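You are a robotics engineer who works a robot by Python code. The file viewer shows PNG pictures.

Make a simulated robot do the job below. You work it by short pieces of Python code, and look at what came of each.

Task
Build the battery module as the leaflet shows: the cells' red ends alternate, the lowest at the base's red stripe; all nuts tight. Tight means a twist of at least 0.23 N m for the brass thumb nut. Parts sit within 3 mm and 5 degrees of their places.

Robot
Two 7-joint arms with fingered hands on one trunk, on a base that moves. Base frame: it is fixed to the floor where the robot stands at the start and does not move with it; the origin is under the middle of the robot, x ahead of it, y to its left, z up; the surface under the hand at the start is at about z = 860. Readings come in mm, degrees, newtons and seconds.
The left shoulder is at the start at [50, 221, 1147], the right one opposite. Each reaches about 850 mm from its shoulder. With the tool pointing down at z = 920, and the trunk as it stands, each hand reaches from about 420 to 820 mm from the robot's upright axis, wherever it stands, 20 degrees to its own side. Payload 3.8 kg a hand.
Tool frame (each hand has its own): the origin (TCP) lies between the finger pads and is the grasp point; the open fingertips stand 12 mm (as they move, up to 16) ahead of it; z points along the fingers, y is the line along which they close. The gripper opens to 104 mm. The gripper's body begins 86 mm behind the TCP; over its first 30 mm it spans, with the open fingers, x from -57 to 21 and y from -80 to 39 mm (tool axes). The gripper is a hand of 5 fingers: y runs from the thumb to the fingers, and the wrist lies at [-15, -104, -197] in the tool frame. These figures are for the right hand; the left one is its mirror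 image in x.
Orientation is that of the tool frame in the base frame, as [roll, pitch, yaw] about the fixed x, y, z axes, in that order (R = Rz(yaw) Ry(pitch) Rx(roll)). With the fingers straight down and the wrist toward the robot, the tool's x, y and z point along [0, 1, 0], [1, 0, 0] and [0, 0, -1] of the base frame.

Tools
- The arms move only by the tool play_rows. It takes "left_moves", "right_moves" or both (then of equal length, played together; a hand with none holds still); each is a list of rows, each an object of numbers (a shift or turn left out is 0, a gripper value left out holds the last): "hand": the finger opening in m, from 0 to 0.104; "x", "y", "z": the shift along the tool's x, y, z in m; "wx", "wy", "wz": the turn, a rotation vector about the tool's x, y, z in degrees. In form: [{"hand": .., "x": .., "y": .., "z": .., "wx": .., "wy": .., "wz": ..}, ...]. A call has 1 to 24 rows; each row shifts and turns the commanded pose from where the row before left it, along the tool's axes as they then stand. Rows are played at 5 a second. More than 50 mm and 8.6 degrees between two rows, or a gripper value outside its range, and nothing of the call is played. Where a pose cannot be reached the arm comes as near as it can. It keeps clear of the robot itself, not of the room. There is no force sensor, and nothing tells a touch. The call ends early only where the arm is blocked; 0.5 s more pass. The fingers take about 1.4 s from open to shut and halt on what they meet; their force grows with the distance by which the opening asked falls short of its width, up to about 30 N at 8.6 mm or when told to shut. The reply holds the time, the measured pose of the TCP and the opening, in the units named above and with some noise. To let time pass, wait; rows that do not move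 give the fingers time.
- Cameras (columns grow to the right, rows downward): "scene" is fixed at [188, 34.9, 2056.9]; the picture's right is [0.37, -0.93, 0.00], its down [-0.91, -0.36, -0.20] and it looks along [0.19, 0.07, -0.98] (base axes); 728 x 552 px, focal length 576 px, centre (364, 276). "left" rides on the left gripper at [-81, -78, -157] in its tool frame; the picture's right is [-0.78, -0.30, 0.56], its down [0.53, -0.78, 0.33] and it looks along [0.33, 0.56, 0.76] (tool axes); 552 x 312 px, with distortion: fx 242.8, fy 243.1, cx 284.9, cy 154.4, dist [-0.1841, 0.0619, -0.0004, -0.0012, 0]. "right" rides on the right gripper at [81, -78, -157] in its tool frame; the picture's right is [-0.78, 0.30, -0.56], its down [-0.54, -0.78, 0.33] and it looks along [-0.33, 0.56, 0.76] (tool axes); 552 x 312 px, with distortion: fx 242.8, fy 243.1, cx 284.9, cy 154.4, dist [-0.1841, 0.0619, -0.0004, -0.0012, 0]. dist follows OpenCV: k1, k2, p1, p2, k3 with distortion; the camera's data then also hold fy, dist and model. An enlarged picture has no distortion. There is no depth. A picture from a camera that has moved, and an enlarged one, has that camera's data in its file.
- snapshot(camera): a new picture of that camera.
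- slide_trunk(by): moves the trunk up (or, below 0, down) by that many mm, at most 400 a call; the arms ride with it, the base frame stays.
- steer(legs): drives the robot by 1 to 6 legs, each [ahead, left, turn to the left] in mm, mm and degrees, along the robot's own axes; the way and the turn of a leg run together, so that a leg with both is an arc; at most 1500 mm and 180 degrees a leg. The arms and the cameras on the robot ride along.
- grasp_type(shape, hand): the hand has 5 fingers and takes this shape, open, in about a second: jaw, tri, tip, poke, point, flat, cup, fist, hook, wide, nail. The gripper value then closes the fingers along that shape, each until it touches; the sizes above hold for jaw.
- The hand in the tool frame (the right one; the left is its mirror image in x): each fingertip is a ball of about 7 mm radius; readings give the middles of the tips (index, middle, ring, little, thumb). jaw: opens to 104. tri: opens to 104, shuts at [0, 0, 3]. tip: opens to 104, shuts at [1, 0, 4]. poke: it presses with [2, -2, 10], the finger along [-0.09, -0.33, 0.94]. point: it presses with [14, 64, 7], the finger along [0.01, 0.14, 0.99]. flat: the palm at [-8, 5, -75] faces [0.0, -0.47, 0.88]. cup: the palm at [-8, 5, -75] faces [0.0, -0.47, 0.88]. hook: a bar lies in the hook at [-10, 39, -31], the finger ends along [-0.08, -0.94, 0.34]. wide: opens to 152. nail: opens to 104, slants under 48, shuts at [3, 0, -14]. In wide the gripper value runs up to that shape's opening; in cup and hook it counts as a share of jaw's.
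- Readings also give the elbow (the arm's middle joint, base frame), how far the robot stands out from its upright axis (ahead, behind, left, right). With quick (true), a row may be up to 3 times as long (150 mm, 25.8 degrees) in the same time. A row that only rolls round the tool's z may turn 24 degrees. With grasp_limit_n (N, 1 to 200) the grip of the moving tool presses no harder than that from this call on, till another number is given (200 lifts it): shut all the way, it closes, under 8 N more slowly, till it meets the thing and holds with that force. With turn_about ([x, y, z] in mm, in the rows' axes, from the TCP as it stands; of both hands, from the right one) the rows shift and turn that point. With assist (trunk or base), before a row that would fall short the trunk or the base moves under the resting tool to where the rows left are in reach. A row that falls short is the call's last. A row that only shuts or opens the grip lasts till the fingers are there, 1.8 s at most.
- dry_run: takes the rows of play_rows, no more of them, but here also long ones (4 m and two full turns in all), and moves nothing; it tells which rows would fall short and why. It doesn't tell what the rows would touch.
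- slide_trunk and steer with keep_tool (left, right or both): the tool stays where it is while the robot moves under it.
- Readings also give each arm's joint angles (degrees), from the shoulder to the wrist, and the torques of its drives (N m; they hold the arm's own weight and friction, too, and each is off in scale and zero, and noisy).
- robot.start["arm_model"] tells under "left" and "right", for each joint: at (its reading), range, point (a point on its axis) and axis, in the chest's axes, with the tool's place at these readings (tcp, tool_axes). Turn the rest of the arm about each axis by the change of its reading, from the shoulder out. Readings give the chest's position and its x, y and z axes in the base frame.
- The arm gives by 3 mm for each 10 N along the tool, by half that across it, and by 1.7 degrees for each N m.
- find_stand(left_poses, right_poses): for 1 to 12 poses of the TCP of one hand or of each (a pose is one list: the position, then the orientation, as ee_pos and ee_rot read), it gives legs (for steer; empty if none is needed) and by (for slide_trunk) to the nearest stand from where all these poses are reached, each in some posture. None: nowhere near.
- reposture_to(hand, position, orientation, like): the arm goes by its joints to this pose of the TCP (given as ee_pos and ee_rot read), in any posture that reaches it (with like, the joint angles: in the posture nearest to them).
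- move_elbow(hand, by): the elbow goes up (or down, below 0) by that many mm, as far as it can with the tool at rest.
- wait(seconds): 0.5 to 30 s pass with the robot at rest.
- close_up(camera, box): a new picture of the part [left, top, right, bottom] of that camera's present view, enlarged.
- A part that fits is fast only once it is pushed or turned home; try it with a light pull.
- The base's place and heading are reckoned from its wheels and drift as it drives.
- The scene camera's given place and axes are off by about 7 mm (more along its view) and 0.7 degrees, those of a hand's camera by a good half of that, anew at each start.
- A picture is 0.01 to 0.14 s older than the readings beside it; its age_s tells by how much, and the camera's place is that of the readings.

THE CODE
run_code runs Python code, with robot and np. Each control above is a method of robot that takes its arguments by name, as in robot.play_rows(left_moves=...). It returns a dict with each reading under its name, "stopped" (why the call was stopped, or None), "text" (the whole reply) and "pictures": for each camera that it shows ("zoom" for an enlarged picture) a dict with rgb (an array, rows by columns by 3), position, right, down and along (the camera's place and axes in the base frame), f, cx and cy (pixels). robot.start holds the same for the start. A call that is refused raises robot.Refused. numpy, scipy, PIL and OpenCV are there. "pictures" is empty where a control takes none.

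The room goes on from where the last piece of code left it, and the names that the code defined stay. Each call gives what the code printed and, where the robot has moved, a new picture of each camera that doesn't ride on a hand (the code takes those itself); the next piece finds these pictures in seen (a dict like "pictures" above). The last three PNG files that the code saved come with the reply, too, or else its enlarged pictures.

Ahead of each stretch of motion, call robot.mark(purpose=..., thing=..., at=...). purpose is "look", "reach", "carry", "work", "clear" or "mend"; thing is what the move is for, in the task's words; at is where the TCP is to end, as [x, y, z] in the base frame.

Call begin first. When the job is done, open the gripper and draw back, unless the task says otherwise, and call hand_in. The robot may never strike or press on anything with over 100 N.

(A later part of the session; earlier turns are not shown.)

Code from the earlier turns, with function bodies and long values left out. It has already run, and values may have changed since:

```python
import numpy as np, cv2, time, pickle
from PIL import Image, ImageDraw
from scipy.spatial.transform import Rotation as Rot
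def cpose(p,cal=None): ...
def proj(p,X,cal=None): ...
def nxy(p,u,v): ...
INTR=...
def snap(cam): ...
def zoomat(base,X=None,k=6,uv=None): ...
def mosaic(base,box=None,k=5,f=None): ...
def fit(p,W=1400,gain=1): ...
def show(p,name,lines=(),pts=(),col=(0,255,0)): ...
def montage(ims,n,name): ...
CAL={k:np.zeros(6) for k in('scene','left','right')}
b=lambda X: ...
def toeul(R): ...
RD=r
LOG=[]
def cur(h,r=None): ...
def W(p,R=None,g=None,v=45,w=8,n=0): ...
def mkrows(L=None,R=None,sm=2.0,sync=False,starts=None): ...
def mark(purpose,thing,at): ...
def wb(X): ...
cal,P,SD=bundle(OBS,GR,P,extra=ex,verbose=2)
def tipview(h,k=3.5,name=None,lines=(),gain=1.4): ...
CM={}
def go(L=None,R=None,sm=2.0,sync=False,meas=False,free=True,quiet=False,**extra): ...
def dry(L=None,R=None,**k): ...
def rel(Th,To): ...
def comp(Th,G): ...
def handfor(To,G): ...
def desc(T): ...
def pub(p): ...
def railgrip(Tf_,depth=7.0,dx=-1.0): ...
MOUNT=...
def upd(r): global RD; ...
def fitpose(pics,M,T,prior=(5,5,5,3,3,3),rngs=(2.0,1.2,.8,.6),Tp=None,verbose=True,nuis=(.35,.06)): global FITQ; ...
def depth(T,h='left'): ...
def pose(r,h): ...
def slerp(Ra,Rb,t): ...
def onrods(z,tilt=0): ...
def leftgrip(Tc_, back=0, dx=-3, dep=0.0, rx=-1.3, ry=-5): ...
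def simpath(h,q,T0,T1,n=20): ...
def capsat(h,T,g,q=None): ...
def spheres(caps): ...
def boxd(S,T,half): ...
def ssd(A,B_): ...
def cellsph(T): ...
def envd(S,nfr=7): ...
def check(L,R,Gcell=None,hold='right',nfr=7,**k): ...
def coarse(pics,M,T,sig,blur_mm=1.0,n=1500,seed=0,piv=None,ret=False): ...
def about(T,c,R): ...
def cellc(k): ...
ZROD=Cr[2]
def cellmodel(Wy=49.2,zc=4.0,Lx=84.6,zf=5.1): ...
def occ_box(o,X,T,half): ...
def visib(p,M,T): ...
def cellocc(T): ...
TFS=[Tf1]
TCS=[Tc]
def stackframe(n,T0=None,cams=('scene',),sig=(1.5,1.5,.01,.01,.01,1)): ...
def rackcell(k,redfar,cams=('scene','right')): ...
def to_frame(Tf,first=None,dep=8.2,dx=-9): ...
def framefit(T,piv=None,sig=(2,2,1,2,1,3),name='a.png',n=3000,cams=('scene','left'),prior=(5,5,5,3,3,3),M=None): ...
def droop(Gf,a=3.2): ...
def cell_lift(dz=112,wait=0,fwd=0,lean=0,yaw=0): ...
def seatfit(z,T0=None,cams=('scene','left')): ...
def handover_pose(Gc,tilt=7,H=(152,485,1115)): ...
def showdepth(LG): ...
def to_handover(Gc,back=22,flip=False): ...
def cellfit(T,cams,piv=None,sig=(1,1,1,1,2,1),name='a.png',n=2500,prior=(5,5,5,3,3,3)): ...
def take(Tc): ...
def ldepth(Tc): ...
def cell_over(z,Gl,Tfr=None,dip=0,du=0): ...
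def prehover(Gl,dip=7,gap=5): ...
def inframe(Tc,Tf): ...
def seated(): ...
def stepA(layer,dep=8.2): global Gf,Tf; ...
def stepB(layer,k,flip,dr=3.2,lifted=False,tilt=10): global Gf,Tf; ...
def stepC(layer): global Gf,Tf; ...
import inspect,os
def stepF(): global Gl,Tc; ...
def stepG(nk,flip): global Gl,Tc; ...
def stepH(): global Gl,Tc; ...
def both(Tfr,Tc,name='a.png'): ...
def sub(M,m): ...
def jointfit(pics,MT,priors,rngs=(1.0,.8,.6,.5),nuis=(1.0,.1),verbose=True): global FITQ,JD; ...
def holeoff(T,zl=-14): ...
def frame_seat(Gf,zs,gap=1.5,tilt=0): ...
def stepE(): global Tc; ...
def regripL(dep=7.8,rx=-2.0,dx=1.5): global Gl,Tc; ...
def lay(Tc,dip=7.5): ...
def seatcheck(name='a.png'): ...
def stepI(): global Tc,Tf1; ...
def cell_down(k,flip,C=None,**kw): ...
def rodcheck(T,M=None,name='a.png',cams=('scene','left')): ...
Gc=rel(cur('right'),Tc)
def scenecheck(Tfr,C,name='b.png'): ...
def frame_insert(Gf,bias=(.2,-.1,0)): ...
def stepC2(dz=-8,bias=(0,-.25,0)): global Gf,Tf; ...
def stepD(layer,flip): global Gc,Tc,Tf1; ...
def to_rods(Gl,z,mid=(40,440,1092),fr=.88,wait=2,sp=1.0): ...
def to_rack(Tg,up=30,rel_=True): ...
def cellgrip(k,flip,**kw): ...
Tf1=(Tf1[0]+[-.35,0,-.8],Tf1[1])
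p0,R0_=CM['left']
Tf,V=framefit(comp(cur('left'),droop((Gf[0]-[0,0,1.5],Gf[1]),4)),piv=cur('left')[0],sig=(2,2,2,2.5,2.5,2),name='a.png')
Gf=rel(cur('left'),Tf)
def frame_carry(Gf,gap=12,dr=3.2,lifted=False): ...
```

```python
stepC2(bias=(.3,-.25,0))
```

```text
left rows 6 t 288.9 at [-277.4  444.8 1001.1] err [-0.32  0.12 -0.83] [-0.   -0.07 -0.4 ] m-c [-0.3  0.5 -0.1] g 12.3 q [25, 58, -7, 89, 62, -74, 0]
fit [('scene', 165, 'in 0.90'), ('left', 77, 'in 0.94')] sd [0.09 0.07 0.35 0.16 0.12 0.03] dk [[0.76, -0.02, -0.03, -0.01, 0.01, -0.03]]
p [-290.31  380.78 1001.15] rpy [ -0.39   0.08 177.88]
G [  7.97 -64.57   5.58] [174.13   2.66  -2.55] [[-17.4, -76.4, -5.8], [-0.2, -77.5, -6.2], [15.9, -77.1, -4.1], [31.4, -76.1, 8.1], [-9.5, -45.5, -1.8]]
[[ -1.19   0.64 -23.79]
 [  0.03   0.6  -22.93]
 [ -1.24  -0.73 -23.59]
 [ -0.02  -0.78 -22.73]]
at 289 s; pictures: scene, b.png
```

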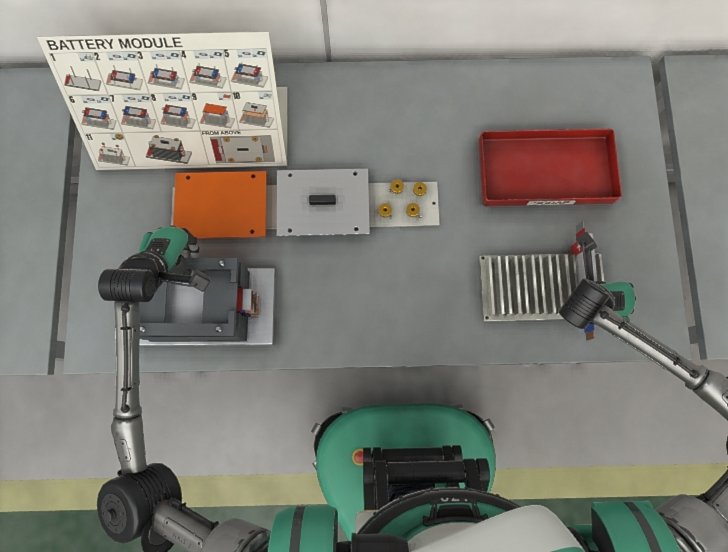

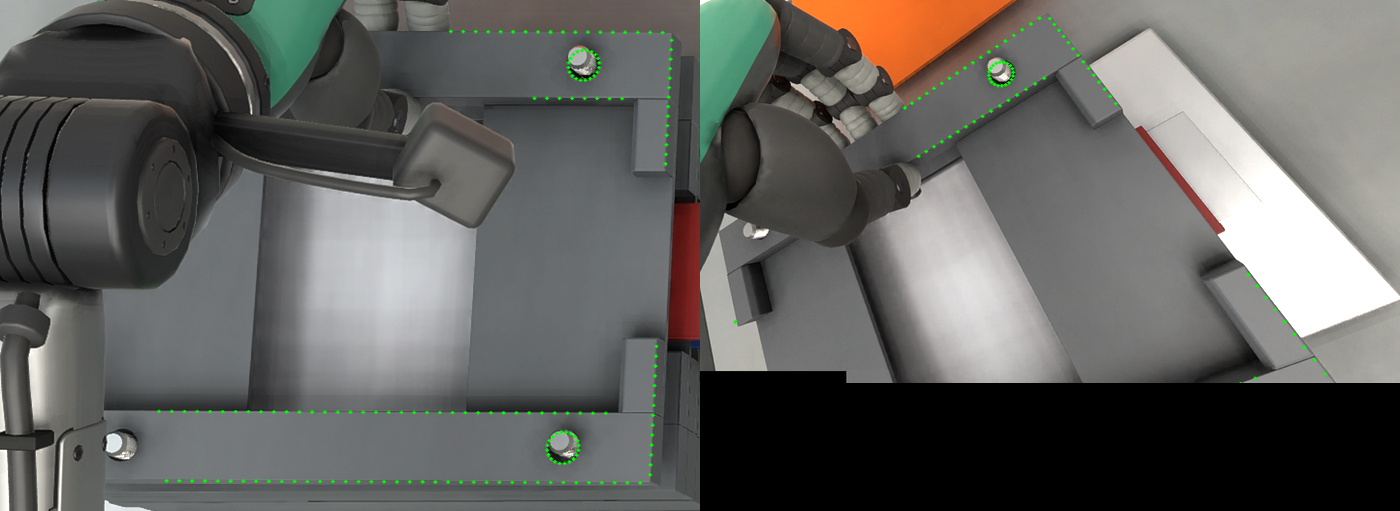

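```python
wr=cell_lift(120,0,60,8); kw,trs=mkrows(None,wr,starts=CM); r=robot.dry_run(**kw); print(r['text'][:200]); assert 'every row is in reach' in r['text']
stepD(7,True)
```

```text
every row is in reach
right fingertips at the last pose, as now bent (base frame): [[600.0, -294.0, 1076.0], [585.0, -300.0, 1071.0], [570.0, -306.0, 1069.0], [553.0, -312.0, 1076.0], [587.0, -277.0, 
left rows 12 [ 29.  59.  -8.  90.  63. -79.   2.] marg 36.0 minj6 72.0 step 3.0 e 0.0
right rows 12 [  77.   59.  -72.  110.   47. -111.  136.] marg 4.0 minj6 106.0 step 1.0 e 0.0
{'l_rods': (26, 0), 'r_rack': (-24, 0)}
left rows 12 t 291.8 at [-275.7  445.3 1036.7] err [-0.37  0.19  0.67] [-0.02 -0.04  0.23] m-c [-0.5  0.6  0.5] g 38.0 q [29, 59, -7, 90, 63, -79, 2]
right rows 12 t 291.8 at [ 495.6  428.1 1079.1] err [-0.02 -1.38  0.25] [ 0.01 -0.25 -0.15] m-c [-0.  -1.2  0.2] g 3.9 q [78, 59, -74, 110, 48, -111, 137]
[[3.9, 12.2, 3.3], [-11.4, 10.4, 3.3], [-27.4, 8.3, -1.4], [-42.3, 8.0, -13.4], [0.8, -8.2, 2.9]] 3.9
fit [('scene', 198, 'in 1.00'), ('left', 136, 'in 0.99')] sd [0.06 0.04 0.24 0.02 0.02 0.02] dk [[1.08, 0.48, 1.09, -0.0, -0.04, -0.0]]
seat p [-289.14  380.99  979.65] rpy [ -0.     0.01 178.45]
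fit [('scene', 46, 'in 0.96'), ('right', 117, 'in 0.99')] sd [0.3  0.2  0.6  0.1  0.09 0.06] dk [[0.03, 0.73, 0.21, 0.01, 0.01, 0.0]]
p [ 495.93  460.49 1038.97] rpy [96.94  2.15 80.37]
R [[-26.7, 38.5, 11.7], [-41.2, 33.4, 12.8], [-58.0, 32.4, 13.5], [-75.9, 38.8, 15.5], [-33.0, 35.9, -7.8]]
Traceback (most recent call last):
  File "code157", line 2, in <module>
    stepD(7,True)
    ~~~~~^^^^^^^^
  File "code142", line 10, in stepD
    assert q>.8 and abs(Tf1[0][2]-zs)<1.3; TFS.append(Tf1)
           ^^^^^^^^^^^^^^^^^^^^^^^^^^^^^^
AssertionError
at 292 s; pictures: scene, a.png
```

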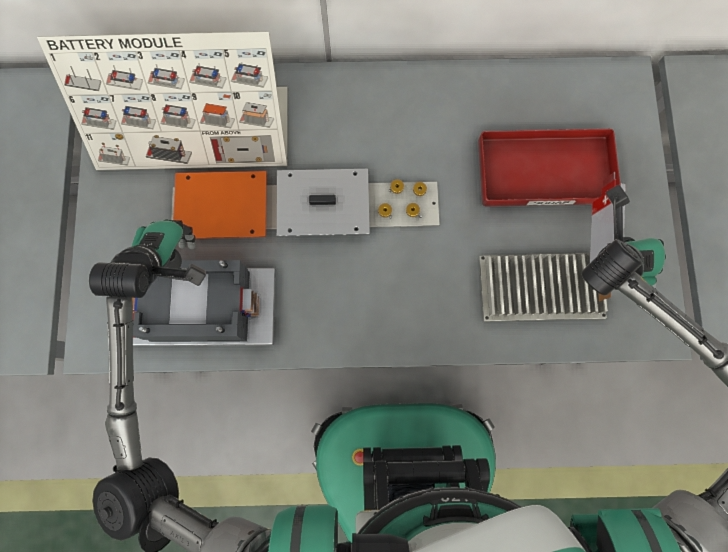

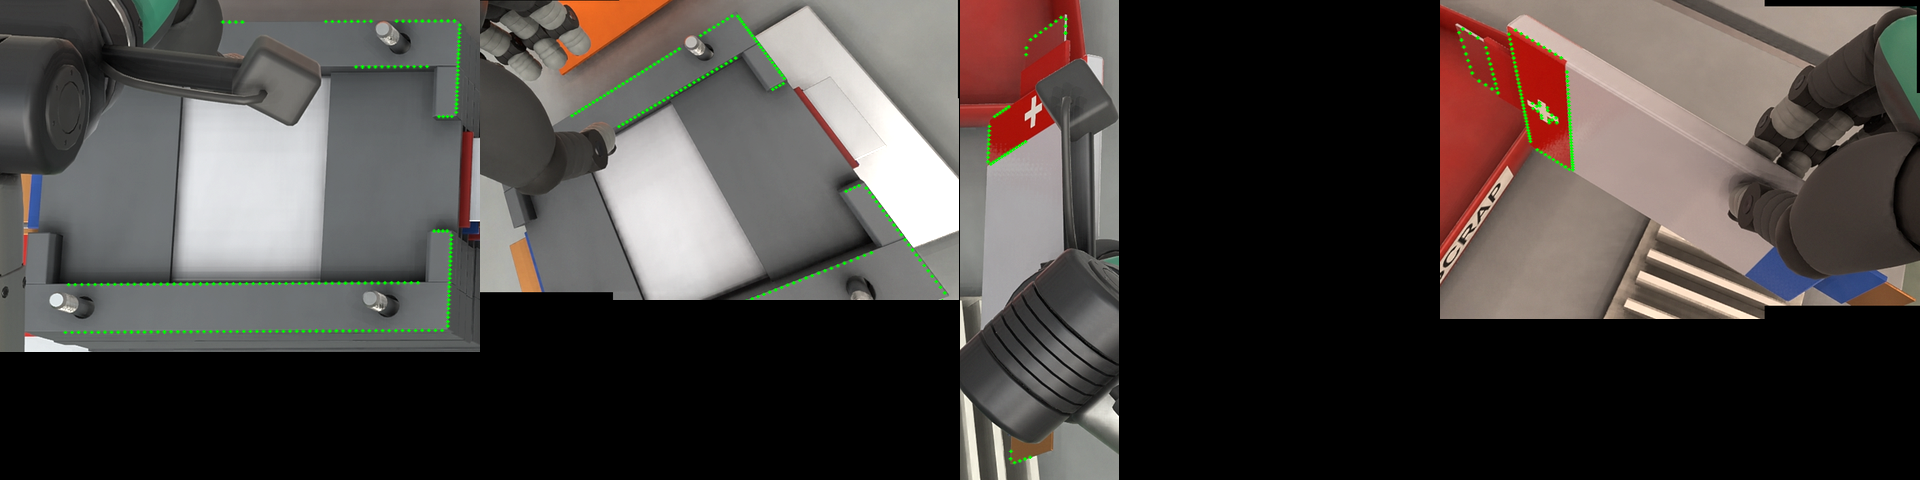

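```python
Tf1=(Tf1[0]+[-.35,0,-.8],Tf1[1]); TFS.append(Tf1); print(len(TFS),len(TCS)); print(Gc[0],toeul(Gc[1]))
wl,wr=to_handover(Gc,26); check(wl,wr,Gc,'right',nfr=0,sync=True); dry(wl,wr,sync=True)
print(desc(handover_pose(Gc)))
```

```text
7 6
[18.37  1.37 48.1 ] [-87.87 -19.62   9.86]
left rows 21 [  22.   18.  -54.   96. -108.  -60.  121.] marg 13.0 minj6 49.0 step 15.0 e 0.0
right rows 21 [ 89.  34. -74.  97.  62. -71.  58.] marg 5.0 minj6 69.0 step 7.0 e 0.0
{'hands': (15, 20), 'l_rods': (31, 1), 'cell_other': (10, 20), 'c_rack': (20, 0)}
rows 21 ['every row is in reach']
p [ 152.  485. 1115.] rpy [ 90.   7. 180.]
at 292 s; pictures: scene
```

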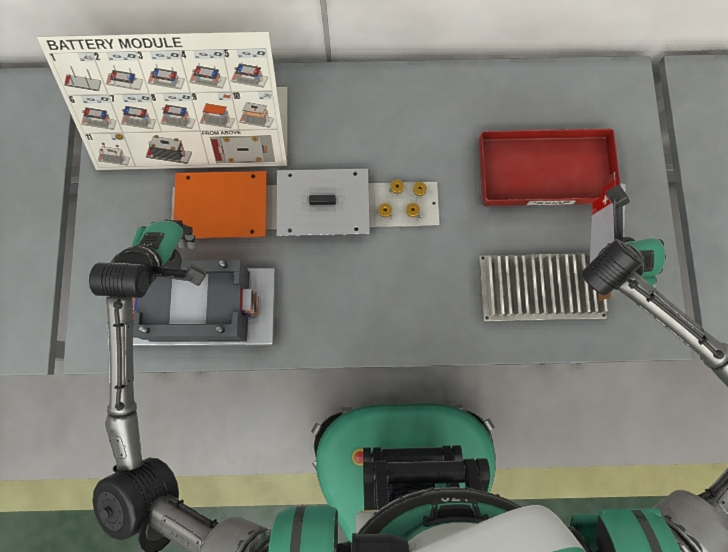

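```python
stepE()
```

```text
left rows 21 [  22.   18.  -54.   96. -108.  -60.  121.] marg 13.0 minj6 49.0 step 15.0 e 0.0
right rows 21 [ 89.  34. -74.  97.  62. -71.  58.] marg 5.0 minj6 69.0 step 7.0 e 0.0
{'hands': (15, 20), 'l_rods': (31, 1), 'cell_other': (10, 20), 'c_rack': (20, 0)}
left rows 21 t 296.5 at [ 154.   462.2 1115.4] err [ 0.53 -0.55  0.25] [ 0.13  0.32 -0.01] m-c [ 0.4 -0.4  0.2] g 114.9 q [24, 19, -56, 97, -106, -62, 120]
right rows 21 t 296.5 at [ 180.2  485.6 1156. ] err [-0.21  0.23 -1.94] [-0.1   0.09 -0.04] m-c [-0.2  0.1 -1.7] g 3.9 q [89, 34, -74, 97, 62, -71, 58]
fit [('scene', 114, 'in 0.92'), ('right', 51, 'in 0.88'), ('left', 118, 'in 0.94')] sd [0.05 0.17 0.31 0.09 0.06 0.1 ] dk [[0.77, 0.21, -0.35, 0.02, -0.02, -0.0], [0.15, 0.36, 0.67, -0.02, 0.08, 0.01]]
p [ 150.37  484.05 1111.88] rpy [  87.88    6.79 -174.46]
R [[-26.5, 39.3, 10.2], [-43.8, 33.9, 11.4], [-59.0, 31.5, 11.9], [-78.6, 39.5, 11.1], [-34.2, 37.3, -8.3]]
L [[-7.6, 65.2, -20.9], [9.3, 68.9, -20.7], [26.1, 70.3, -20.4], [45.2, 66.5, -36.5], [-2.8, -61.3, -24.1]] [-15.9 -15.7 -15.4 -31.5 -19.1]
at 296 s; pictures: scene, a.png
```

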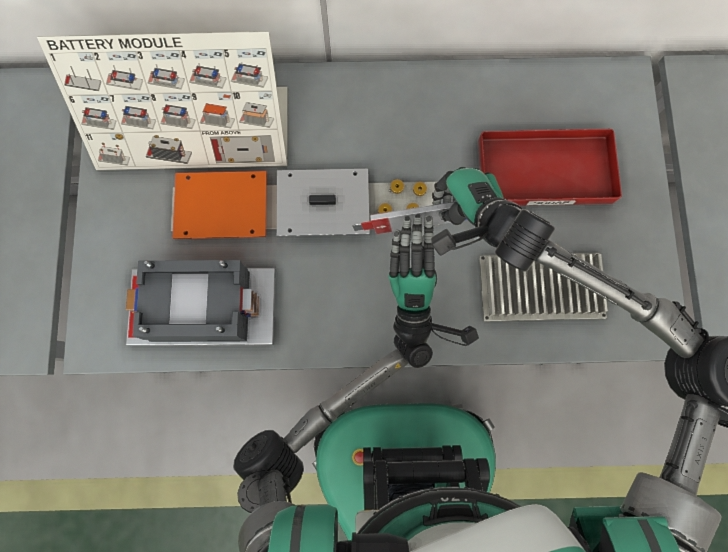

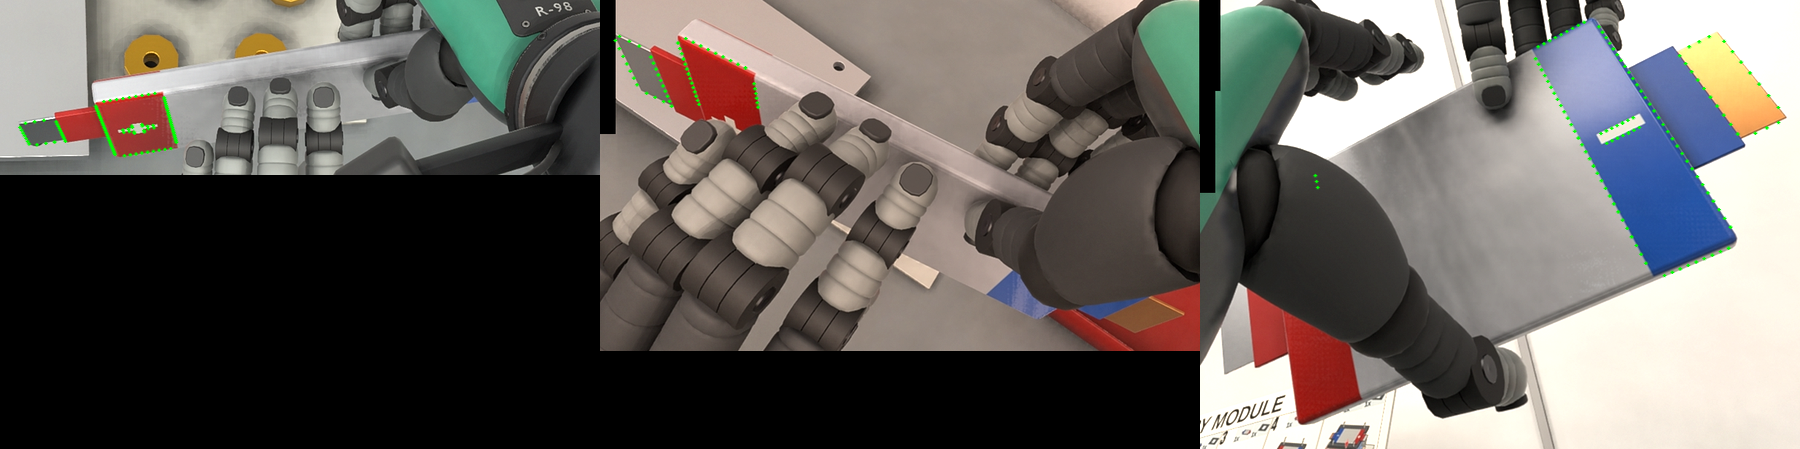

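```python
LG=dict(dx=1.5,dep=8.7,rx=-2.0,ry=-5.5)
stepF()
```

```text
left rows 10 t 299.3 at [ 150.2  488.5 1111.5] err [-1.24  0.62 -0.67] [-0.11 -0.   -0.06] m-c [-0.9  0.3 -0.4] g 98.4 q [27, 14, -55, 88, -108, -65, 120]
fit [('scene', 92, 'in 0.92'), ('right', 48, 'in 1.00'), ('left', 115, 'in 0.96')] sd [0.05 0.16 0.31 0.08 0.07 0.09] dk [[0.53, 0.18, -0.24, 0.02, -0.01, -0.02], [-1.82, 0.62, 0.52, -0.04, 0.06, 0.02]]
p [ 151.53  485.94 1110.63] rpy [  87.02    7.93 -174.6 ]
R [[-26.6, 40.2, 9.4], [-43.7, 34.5, 10.5], [-59.8, 33.4, 10.1], [-78.6, 39.4, 10.2], [-34.1, 38.3, -9.2]]
L [[-6.7, 57.4, 5.1], [10.2, 56.2, 6.3], [27.2, 55.6, 4.5], [44.0, 52.5, -10.0], [0.3, -57.4, 6.0]] [10.1 11.3  9.5 -5.  11. ]
[-1.18 -0.82 -2.62] [ 0.93  5.49 -1.16]
at 299 s; pictures: scene, a.png
```

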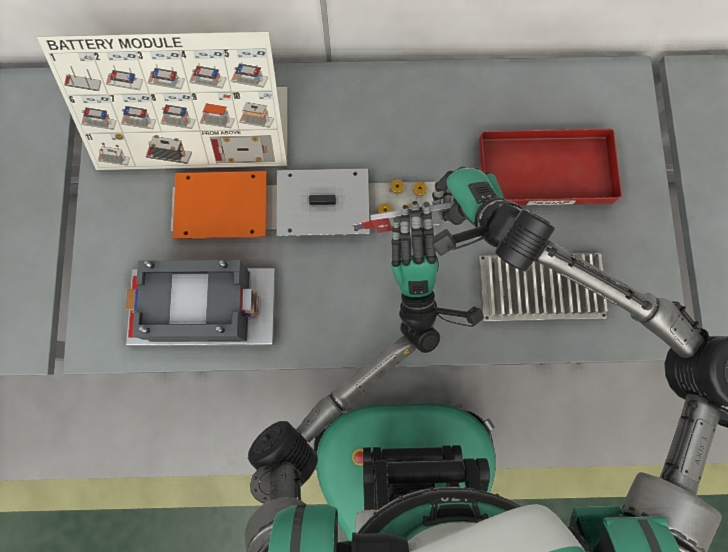

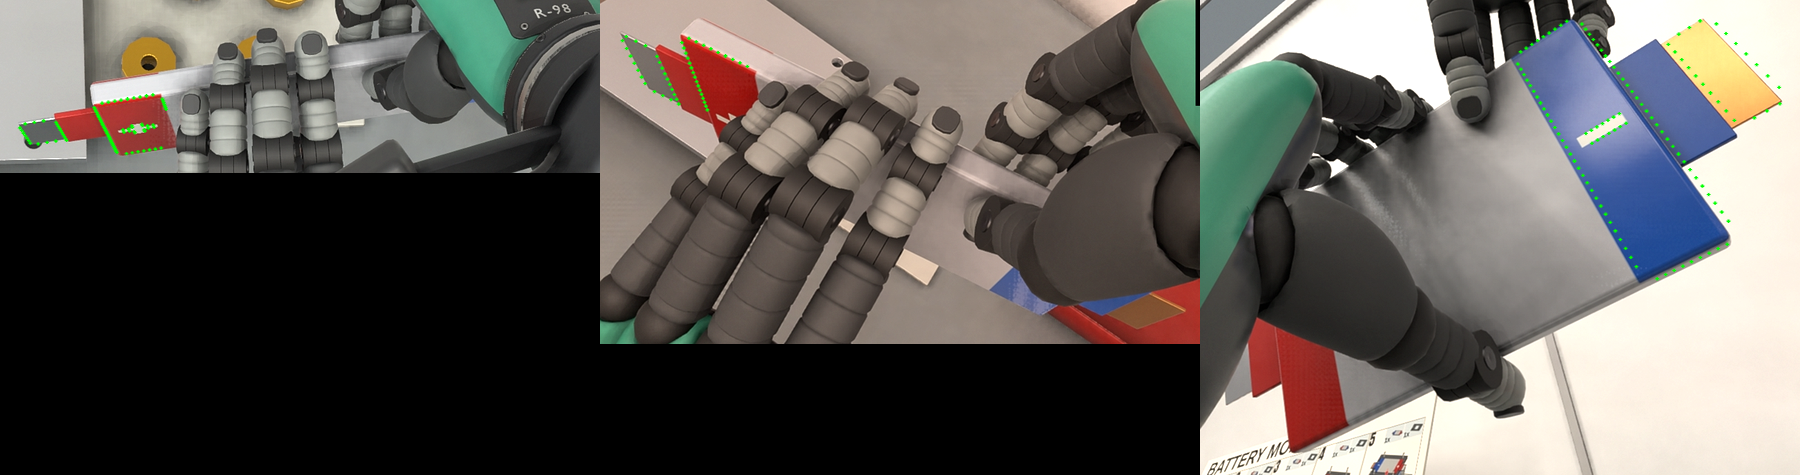

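```python
for r in LOG:
    for h in('left','right'):
        if r[h+'_gripper_width']>120: print(r['t'],h,r[h+'_gripper_width'],r[h+'_fingertips'])
fs=sorted(os.listdir('pics')); print(len(fs),fs[:10],fs[-5:])
s=snap('scene'); z=mosaic(s,[160,150,450,250],k=6); Image.fromarray(fit(z,1900,1.2)['rgb']).save('a.png')
r_=snap('right'); Image.fromarray(fit(mosaic(r_,k=2),1500,1.2)['rgb']).save('b.png')
print({k:b(v).round(1).tolist() for k,v in P.items()})
```

```text
5.2 left 150.9 [[-5.8, 83.0, -13.4], [11.1, 80.1, -10.8], [28.5, 81.0, -14.5], [45.2, 74.3, -34.6], [-1.0, -83.0, -15.2]]
10.0 left 152.0 [[-5.7, 81.6, -15.2], [10.9, 82.2, -13.1], [27.7, 83.0, -17.4], [45.2, 76.2, -34.3], [0.0, -83.3, -15.3]]
3534 ['000_left.json', '000_left.png', '000_right.json', '000_right.png', '000_scene.json', '000_scene.png', '001_scene.json', '001_scene.png', '002_zoom.json', '002_zoom.png'] ['997_zoom.png', '998_left.json', '998_left.png', '999_zoom.json', '999_zoom.png']
{'ep_bl': [-103.8, 534.9, 888.5], 'ep_br': [36.3, 533.5, 888.5], 'ep_tl': [-102.6, 658.9, 888.5], 'ep_tr': [37.5, 657.6, 888.5], 'fh_bl': [-46.2, 338.9, 960.3], 'fh_br': [74.7, 310.7, 960.4], 'fh_tl': [-14.3, 475.4, 960.3], 'fh_tr': [106.5, 447.2, 960.2], 'n1': [128.2, 631.3, 876.5], 'n2': [177.3, 624.2, 876.6], 'n3': [99.8, 578.2, 876.5], 'n4': [159.6, 577.1, 876.6], 'or_bl': [-323.9, 537.0, 885.6], 'or_br': [-183.9, 535.7, 885.6], 'or_tl': [-322.7, 661.2, 885.5], 'or_tr': [-182.7, 659.8, 885.6], 'rod_fl': [-358.0, 444.8, 1010.4], 'rod_fr': [-218.0, 441.0, 1010.4], 'rod_nl': [-361.3, 320.9, 1010.4], 'rod_nr': [-221.4, 317.0, 1010.4], 'rs1': [303.8, 466.8, 867.5], 'rs2': [302.5, 338.7, 867.5], 'tscr': [207.0, 593.9, 863.2]}
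at 299 s; pictures: a.png, b.png
```

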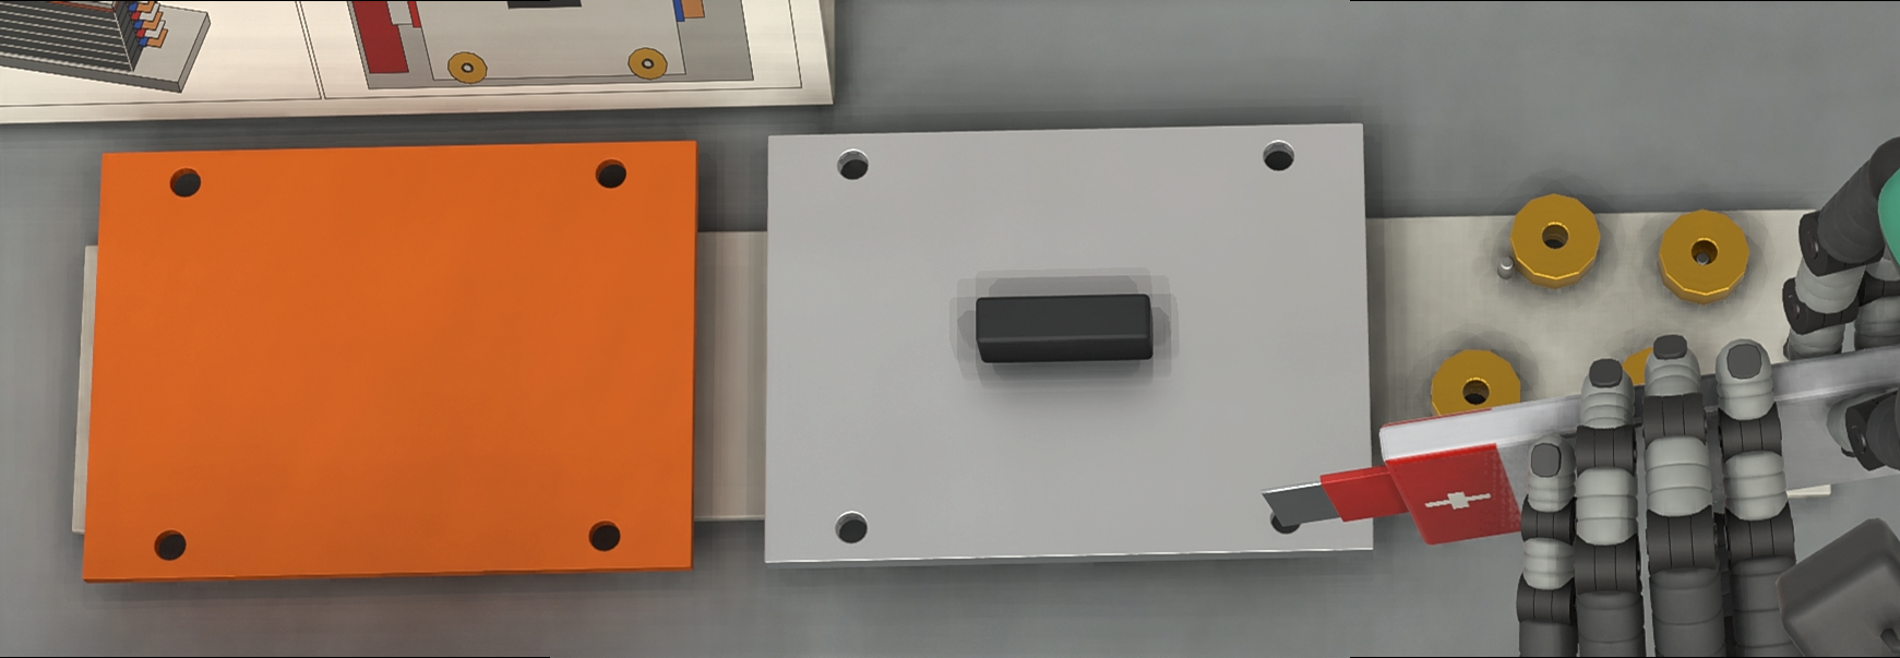

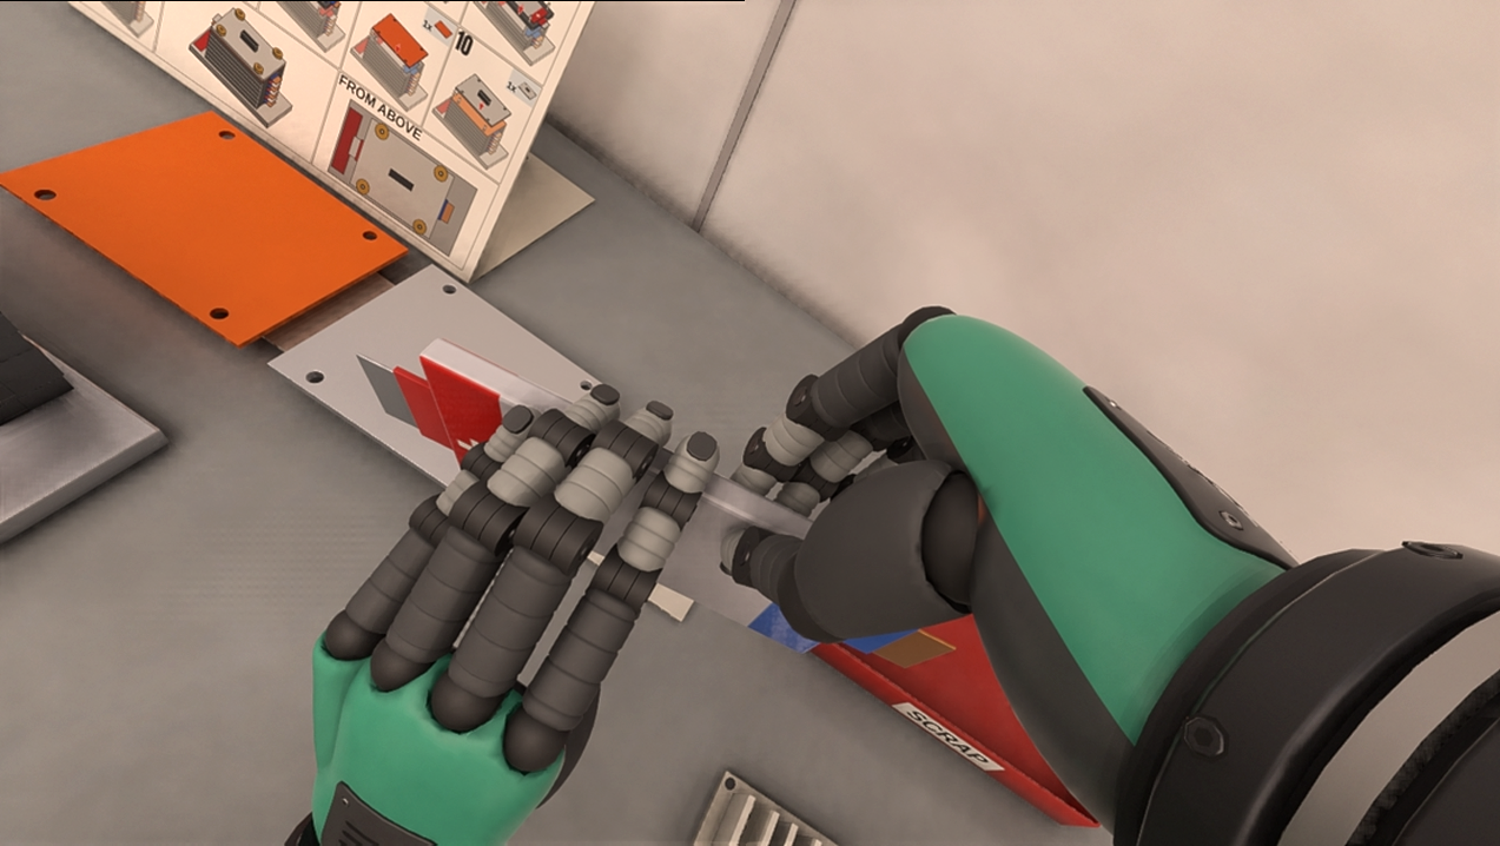

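```python
import json
z=zoomat(r_,wb([-150,598,878]),k=6); Image.fromarray(fit(z,1500,1.9)['rgb']).save('a.png')
fl=[]
for f in fs:
    if f.endswith('.json'):
        i=int(f.split('_')[0])
        if i<260: fl.append((i,f))
fl.sort(); j=json.load(open('pics/'+fl[5][1])); print(j)
print([f for i,f in fl if 'zoom' not in f])
```

```text
{'position': [188.0, 34.9, 2056.9], 'right': [0.3685, -0.9296, 0.0], 'down': [-0.9109, -0.3611, -0.1998], 'along': [0.1857, 0.0736, -0.9798], 'f': 3494.8, 'cx': 1935.3, 'cy': 1404.4, 'age_s': 0.033}
['000_left.json', '000_right.json', '000_scene.json', '001_scene.json', '012_left.json', '013_right.json', '069_scene.json', '070_left.json', '071_right.json', '072_scene.json', '113_left.json', '122_scene.json', '124_scene.json', '125_right.json', '142_scene.json', '144_scene.json', '145_left.json', '146_right.json', '192_left.json', '194_right.json', '196_scene.json', '198_left.json', '200_right.json', '202_scene.json', '203_scene.json', '206_left.json', '217_scene.json', '220_left.json', '230_scene.json', '231_scene.json', '234_left.json', '244_left.json', '246_right.json', '250_scene.json', '253_left.json']
at 299 s; pictures: a.png
```

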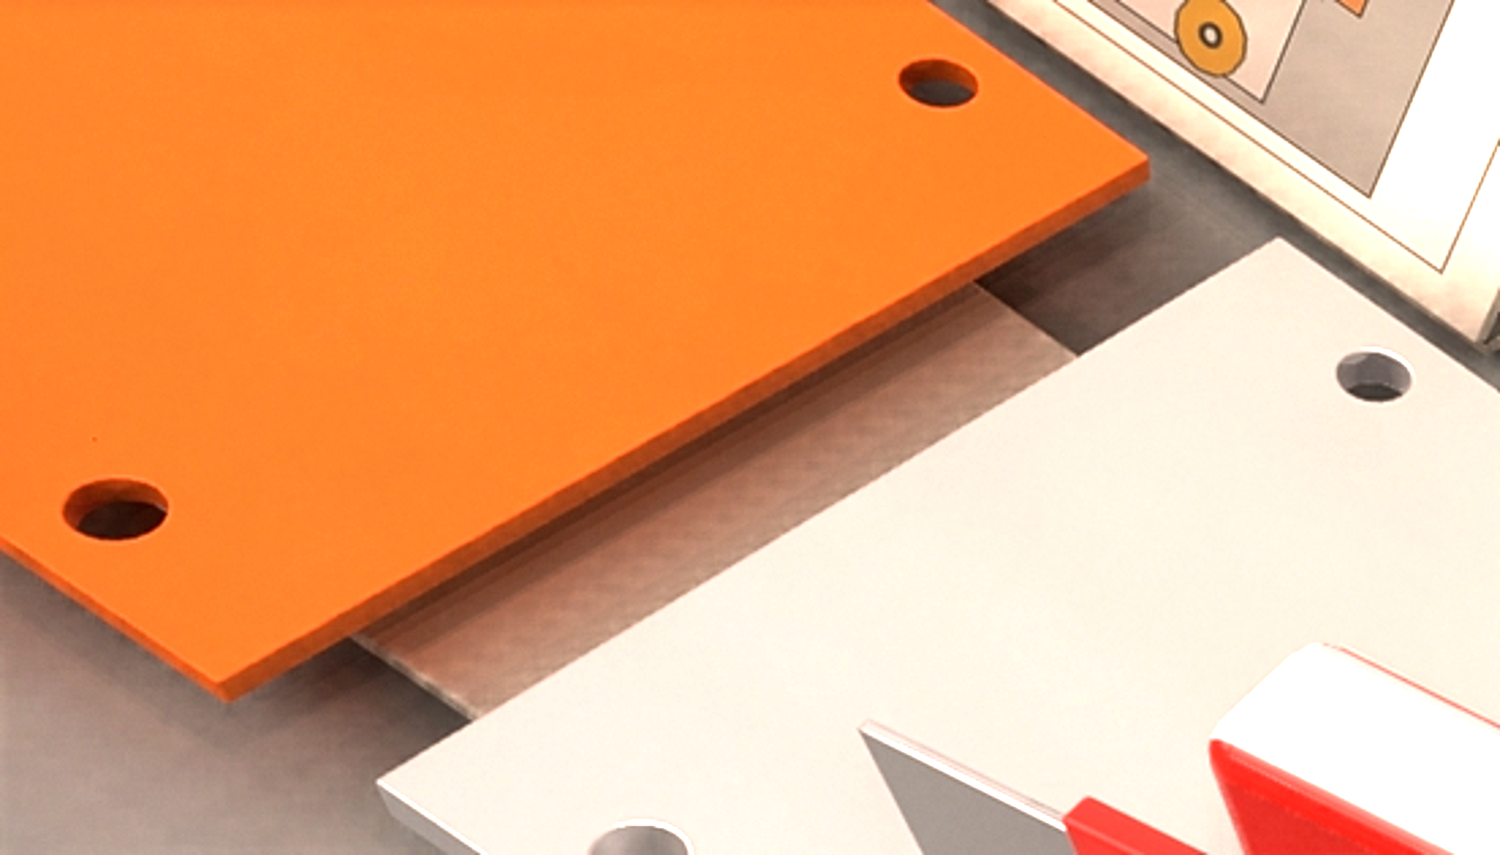

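```python
ims=[]
for n in('070_left','145_left','072_scene','144_scene'):
    im=Image.open(f'pics/{n}.png').convert('RGB'); ims.append(np.array(im.resize((950,int(950*im.height/im.width)),Image.BICUBIC)))
montage(ims,2,'a.png')
for i in range(113,146):
    f=f'pics/{i:03d}_zoom.json'
    if os.path.exists(f): j=json.load(open(f)); print(i,j['position'],j['f'],j['cx'],j['cy'])
```

```text
114 [247.1, 137.1, 1389.9] 887.7 537.5 374.3
115 [247.1, 137.1, 1389.9] 899.6 90.2 375.1
116 [247.1, 137.1, 1389.9] 914.6 540.1 146.4
117 [247.1, 137.1, 1389.9] 930.9 88.2 146.4
118 [247.1, 137.1, 1389.9] 878.0 535.7 -78.2
119 [247.1, 137.1, 1389.9] 890.7 91.2 -79.4
120 [247.1, 137.1, 1389.9] 786.0 516.9 -262.9
121 [247.1, 137.1, 1389.9] 796.9 103.5 -266.8
126 [482.4, -223.7, 1221.8] 805.7 1078.1 589.4
127 [482.4, -223.7, 1221.8] 770.9 650.3 561.9
128 [482.4, -223.7, 1221.8] 835.1 251.3 581.5
129 [482.4, -223.7, 1221.8] 794.4 1065.6 370.1
130 [482.4, -223.7, 1221.8] 844.4 677.3 376.9
131 [482.4, -223.7, 1221.8] 924.5 250.4 384.4
132 [482.4, -223.7, 1221.8] 793.0 1064.4 150.5
133 [482.4, -223.7, 1221.8] 863.0 680.1 150.6
134 [482.4, -223.7, 1221.8] 951.0 250.4 150.4
135 [482.4, -223.7, 1221.8] 794.8 1066.2 -68.4
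136 [482.4, -223.7, 1221.8] 841.9 677.0 -74.6
137 [482.4, -223.7, 1221.8] 919.2 250.5 -81.9
138 [482.4, -223.7, 1221.8] 801.7 1074.6 -286.4
139 [482.4, -223.7, 1221.8] 764.2 648.3 -256.5
140 [482.4, -223.7, 1221.8] 827.3 251.4 -276.7
at 299 s; pictures: a.png
```

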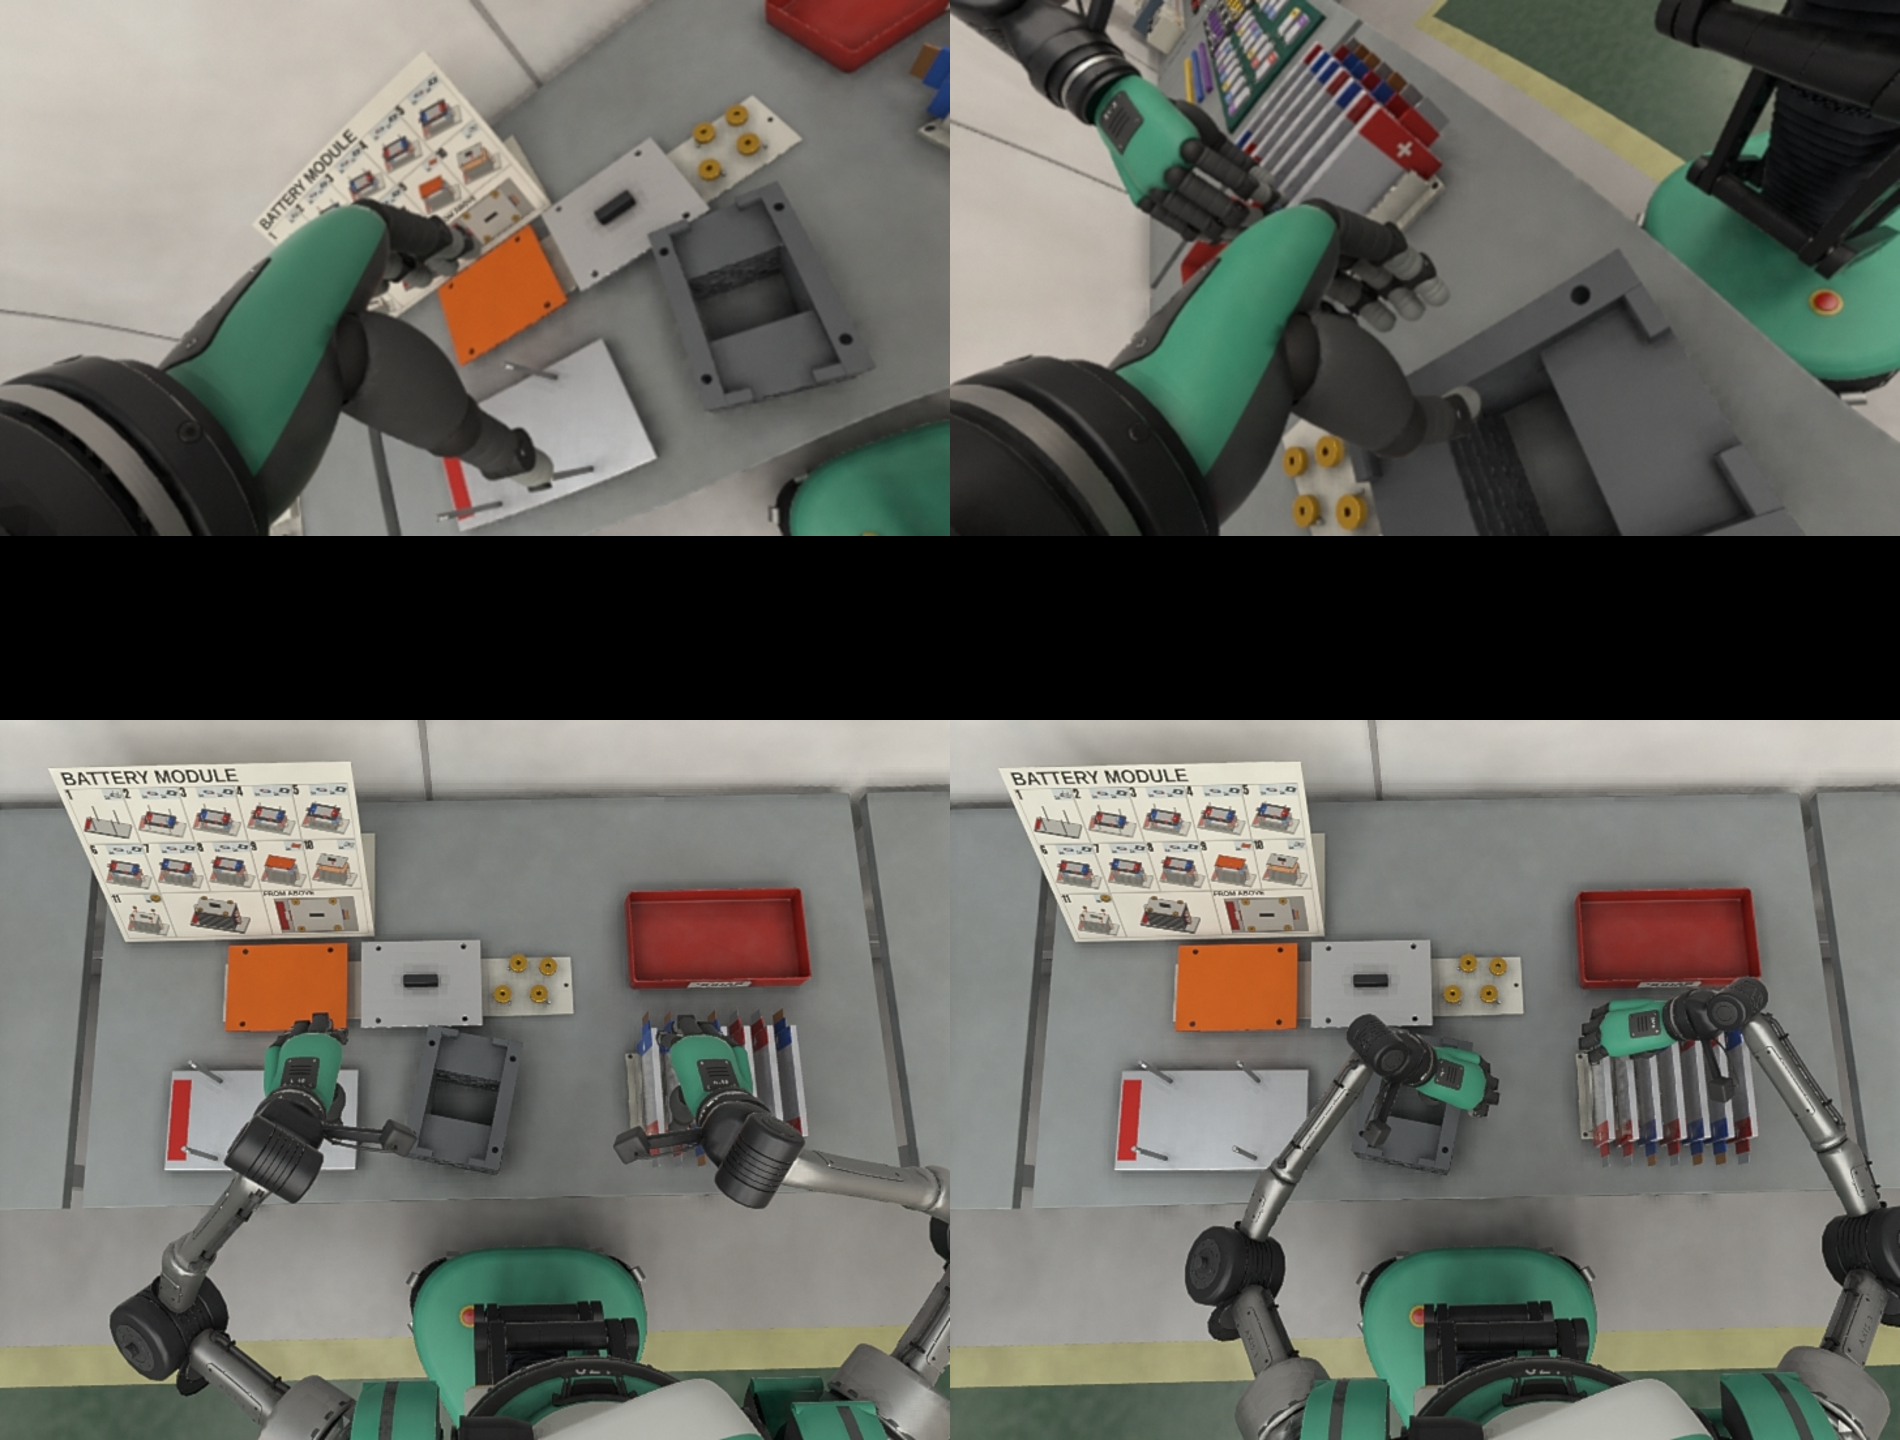

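```python
def loadpic(n,cam):
    j=json.load(open(f'pics/{n}.json')); p={k:(np.array(v) if isinstance(v,list) else v) for k,v in j.items()}; p['rgb']=np.array(Image.open(f'pics/{n}.png').convert('RGB')); p['cam']=cam; return p
pl=loadpic('113_left','left'); pr=loadpic('125_right','right'); print(pub(pl))
montage([fit(pl,950,1.3)['rgb'],fit(pr,950,1.3)['rgb']],2,'a.png')
print([(r['t'],r['left_gripper_width'],r['left_ee_pos']) for r in LOG[:6]])
```

```text
{'position': array([ 247.1,  137.1, 1389.9]), 'right': array([ 0.03, -0.83, -0.55]), 'down': array([-0.92,  0.19, -0.33]), 'along': array([ 0.38,  0.52, -0.76]), 'f': 242.8, 'cx': 284.9, 'cy': 154.4, 'fy': 243.1, 'dist': array([-0.18,  0.06, -0.  , -0.  ,  0.  ]), 'model': 'radial', 'age_s': 0.035, 'cam': 'left'}
[(4.3, 103.6, [288.9, 241.2, 1233.3]), (5.2, 150.9, [288.9, 241.0, 1233.6]), (10.0, 152.0, [288.9, 241.0, 1233.6]), (13.9, 42.9, [378.3, 64.1, 996.2]), (15.6, 37.0, [385.4, 65.7, 957.7]), (17.3, 13.6, [385.5, 65.7, 957.9])]
at 299 s; pictures: a.png
```

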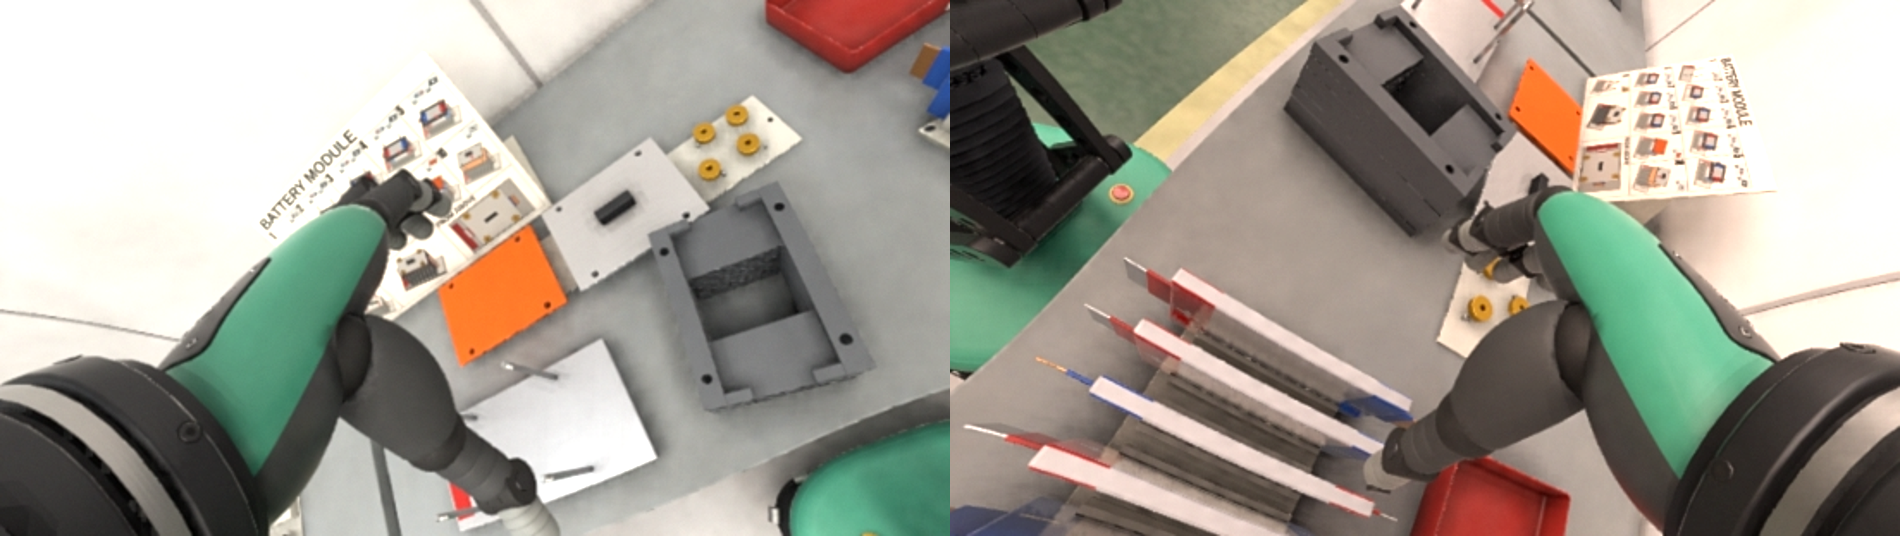

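```python
def toolray(h,u,v):
    I=dict(INTR[h]); x,y=nxy(I,u,v); c=CAL[h]; R=MOUNT[h][1]; o=MOUNT[h][0]+R@c[:3]; R=R@Rot.from_rotvec(np.radians(c[3:6])).as_matrix(); return o,R@np.array([x,y,1.])
def toolproj(h,X):
    c=CAL[h]; R=MOUNT[h][1]; o=MOUNT[h][0]+R@c[:3]; R=R@Rot.from_rotvec(np.radians(c[3:6])).as_matrix()
    p=dict(INTR[h],cam=h,position=MOUNT[h][0],right=MOUNT[h][1][:,0],down=MOUNT[h][1][:,1],along=MOUNT[h][1][:,2]); return proj(p,X)
def zoomtool(n,h):
    p=loadpic(n,h); p.update(position=MOUNT[h][0],right=MOUNT[h][1][:,0],down=MOUNT[h][1][:,1],along=MOUNT[h][1][:,2]); return p
p=zoomtool('120_zoom','left'); p2=zoomtool('121_zoom','left'); print(p['rgb'].shape)
def ballp(p,X,r=7):
    o,R=cpose(p); d=(X-o)/np.linalg.norm(X-o); a=np.cross(d,[0,0,1.]); a/=np.linalg.norm(a); c=np.cross(d,a); t=np.linspace(0,2*np.pi,40); return X+r*(np.outer(np.cos(t),a)+np.outer(np.sin(t),c))
T_=np.array([-.5,-83.1,-15.2])
L=[ballp(p,T_)]+[np.array([T_,T_+30*np.array([0,np.sin(np.radians(a)),-np.cos(np.radians(a))])]) for a in(0,15,30,45,60)]
montage([show(fit(q,950,1.6),None,L) for q in(p,p2)],2,'a.png')
```

```text
(315, 552, 3)
at 299 s; pictures: a.png
```

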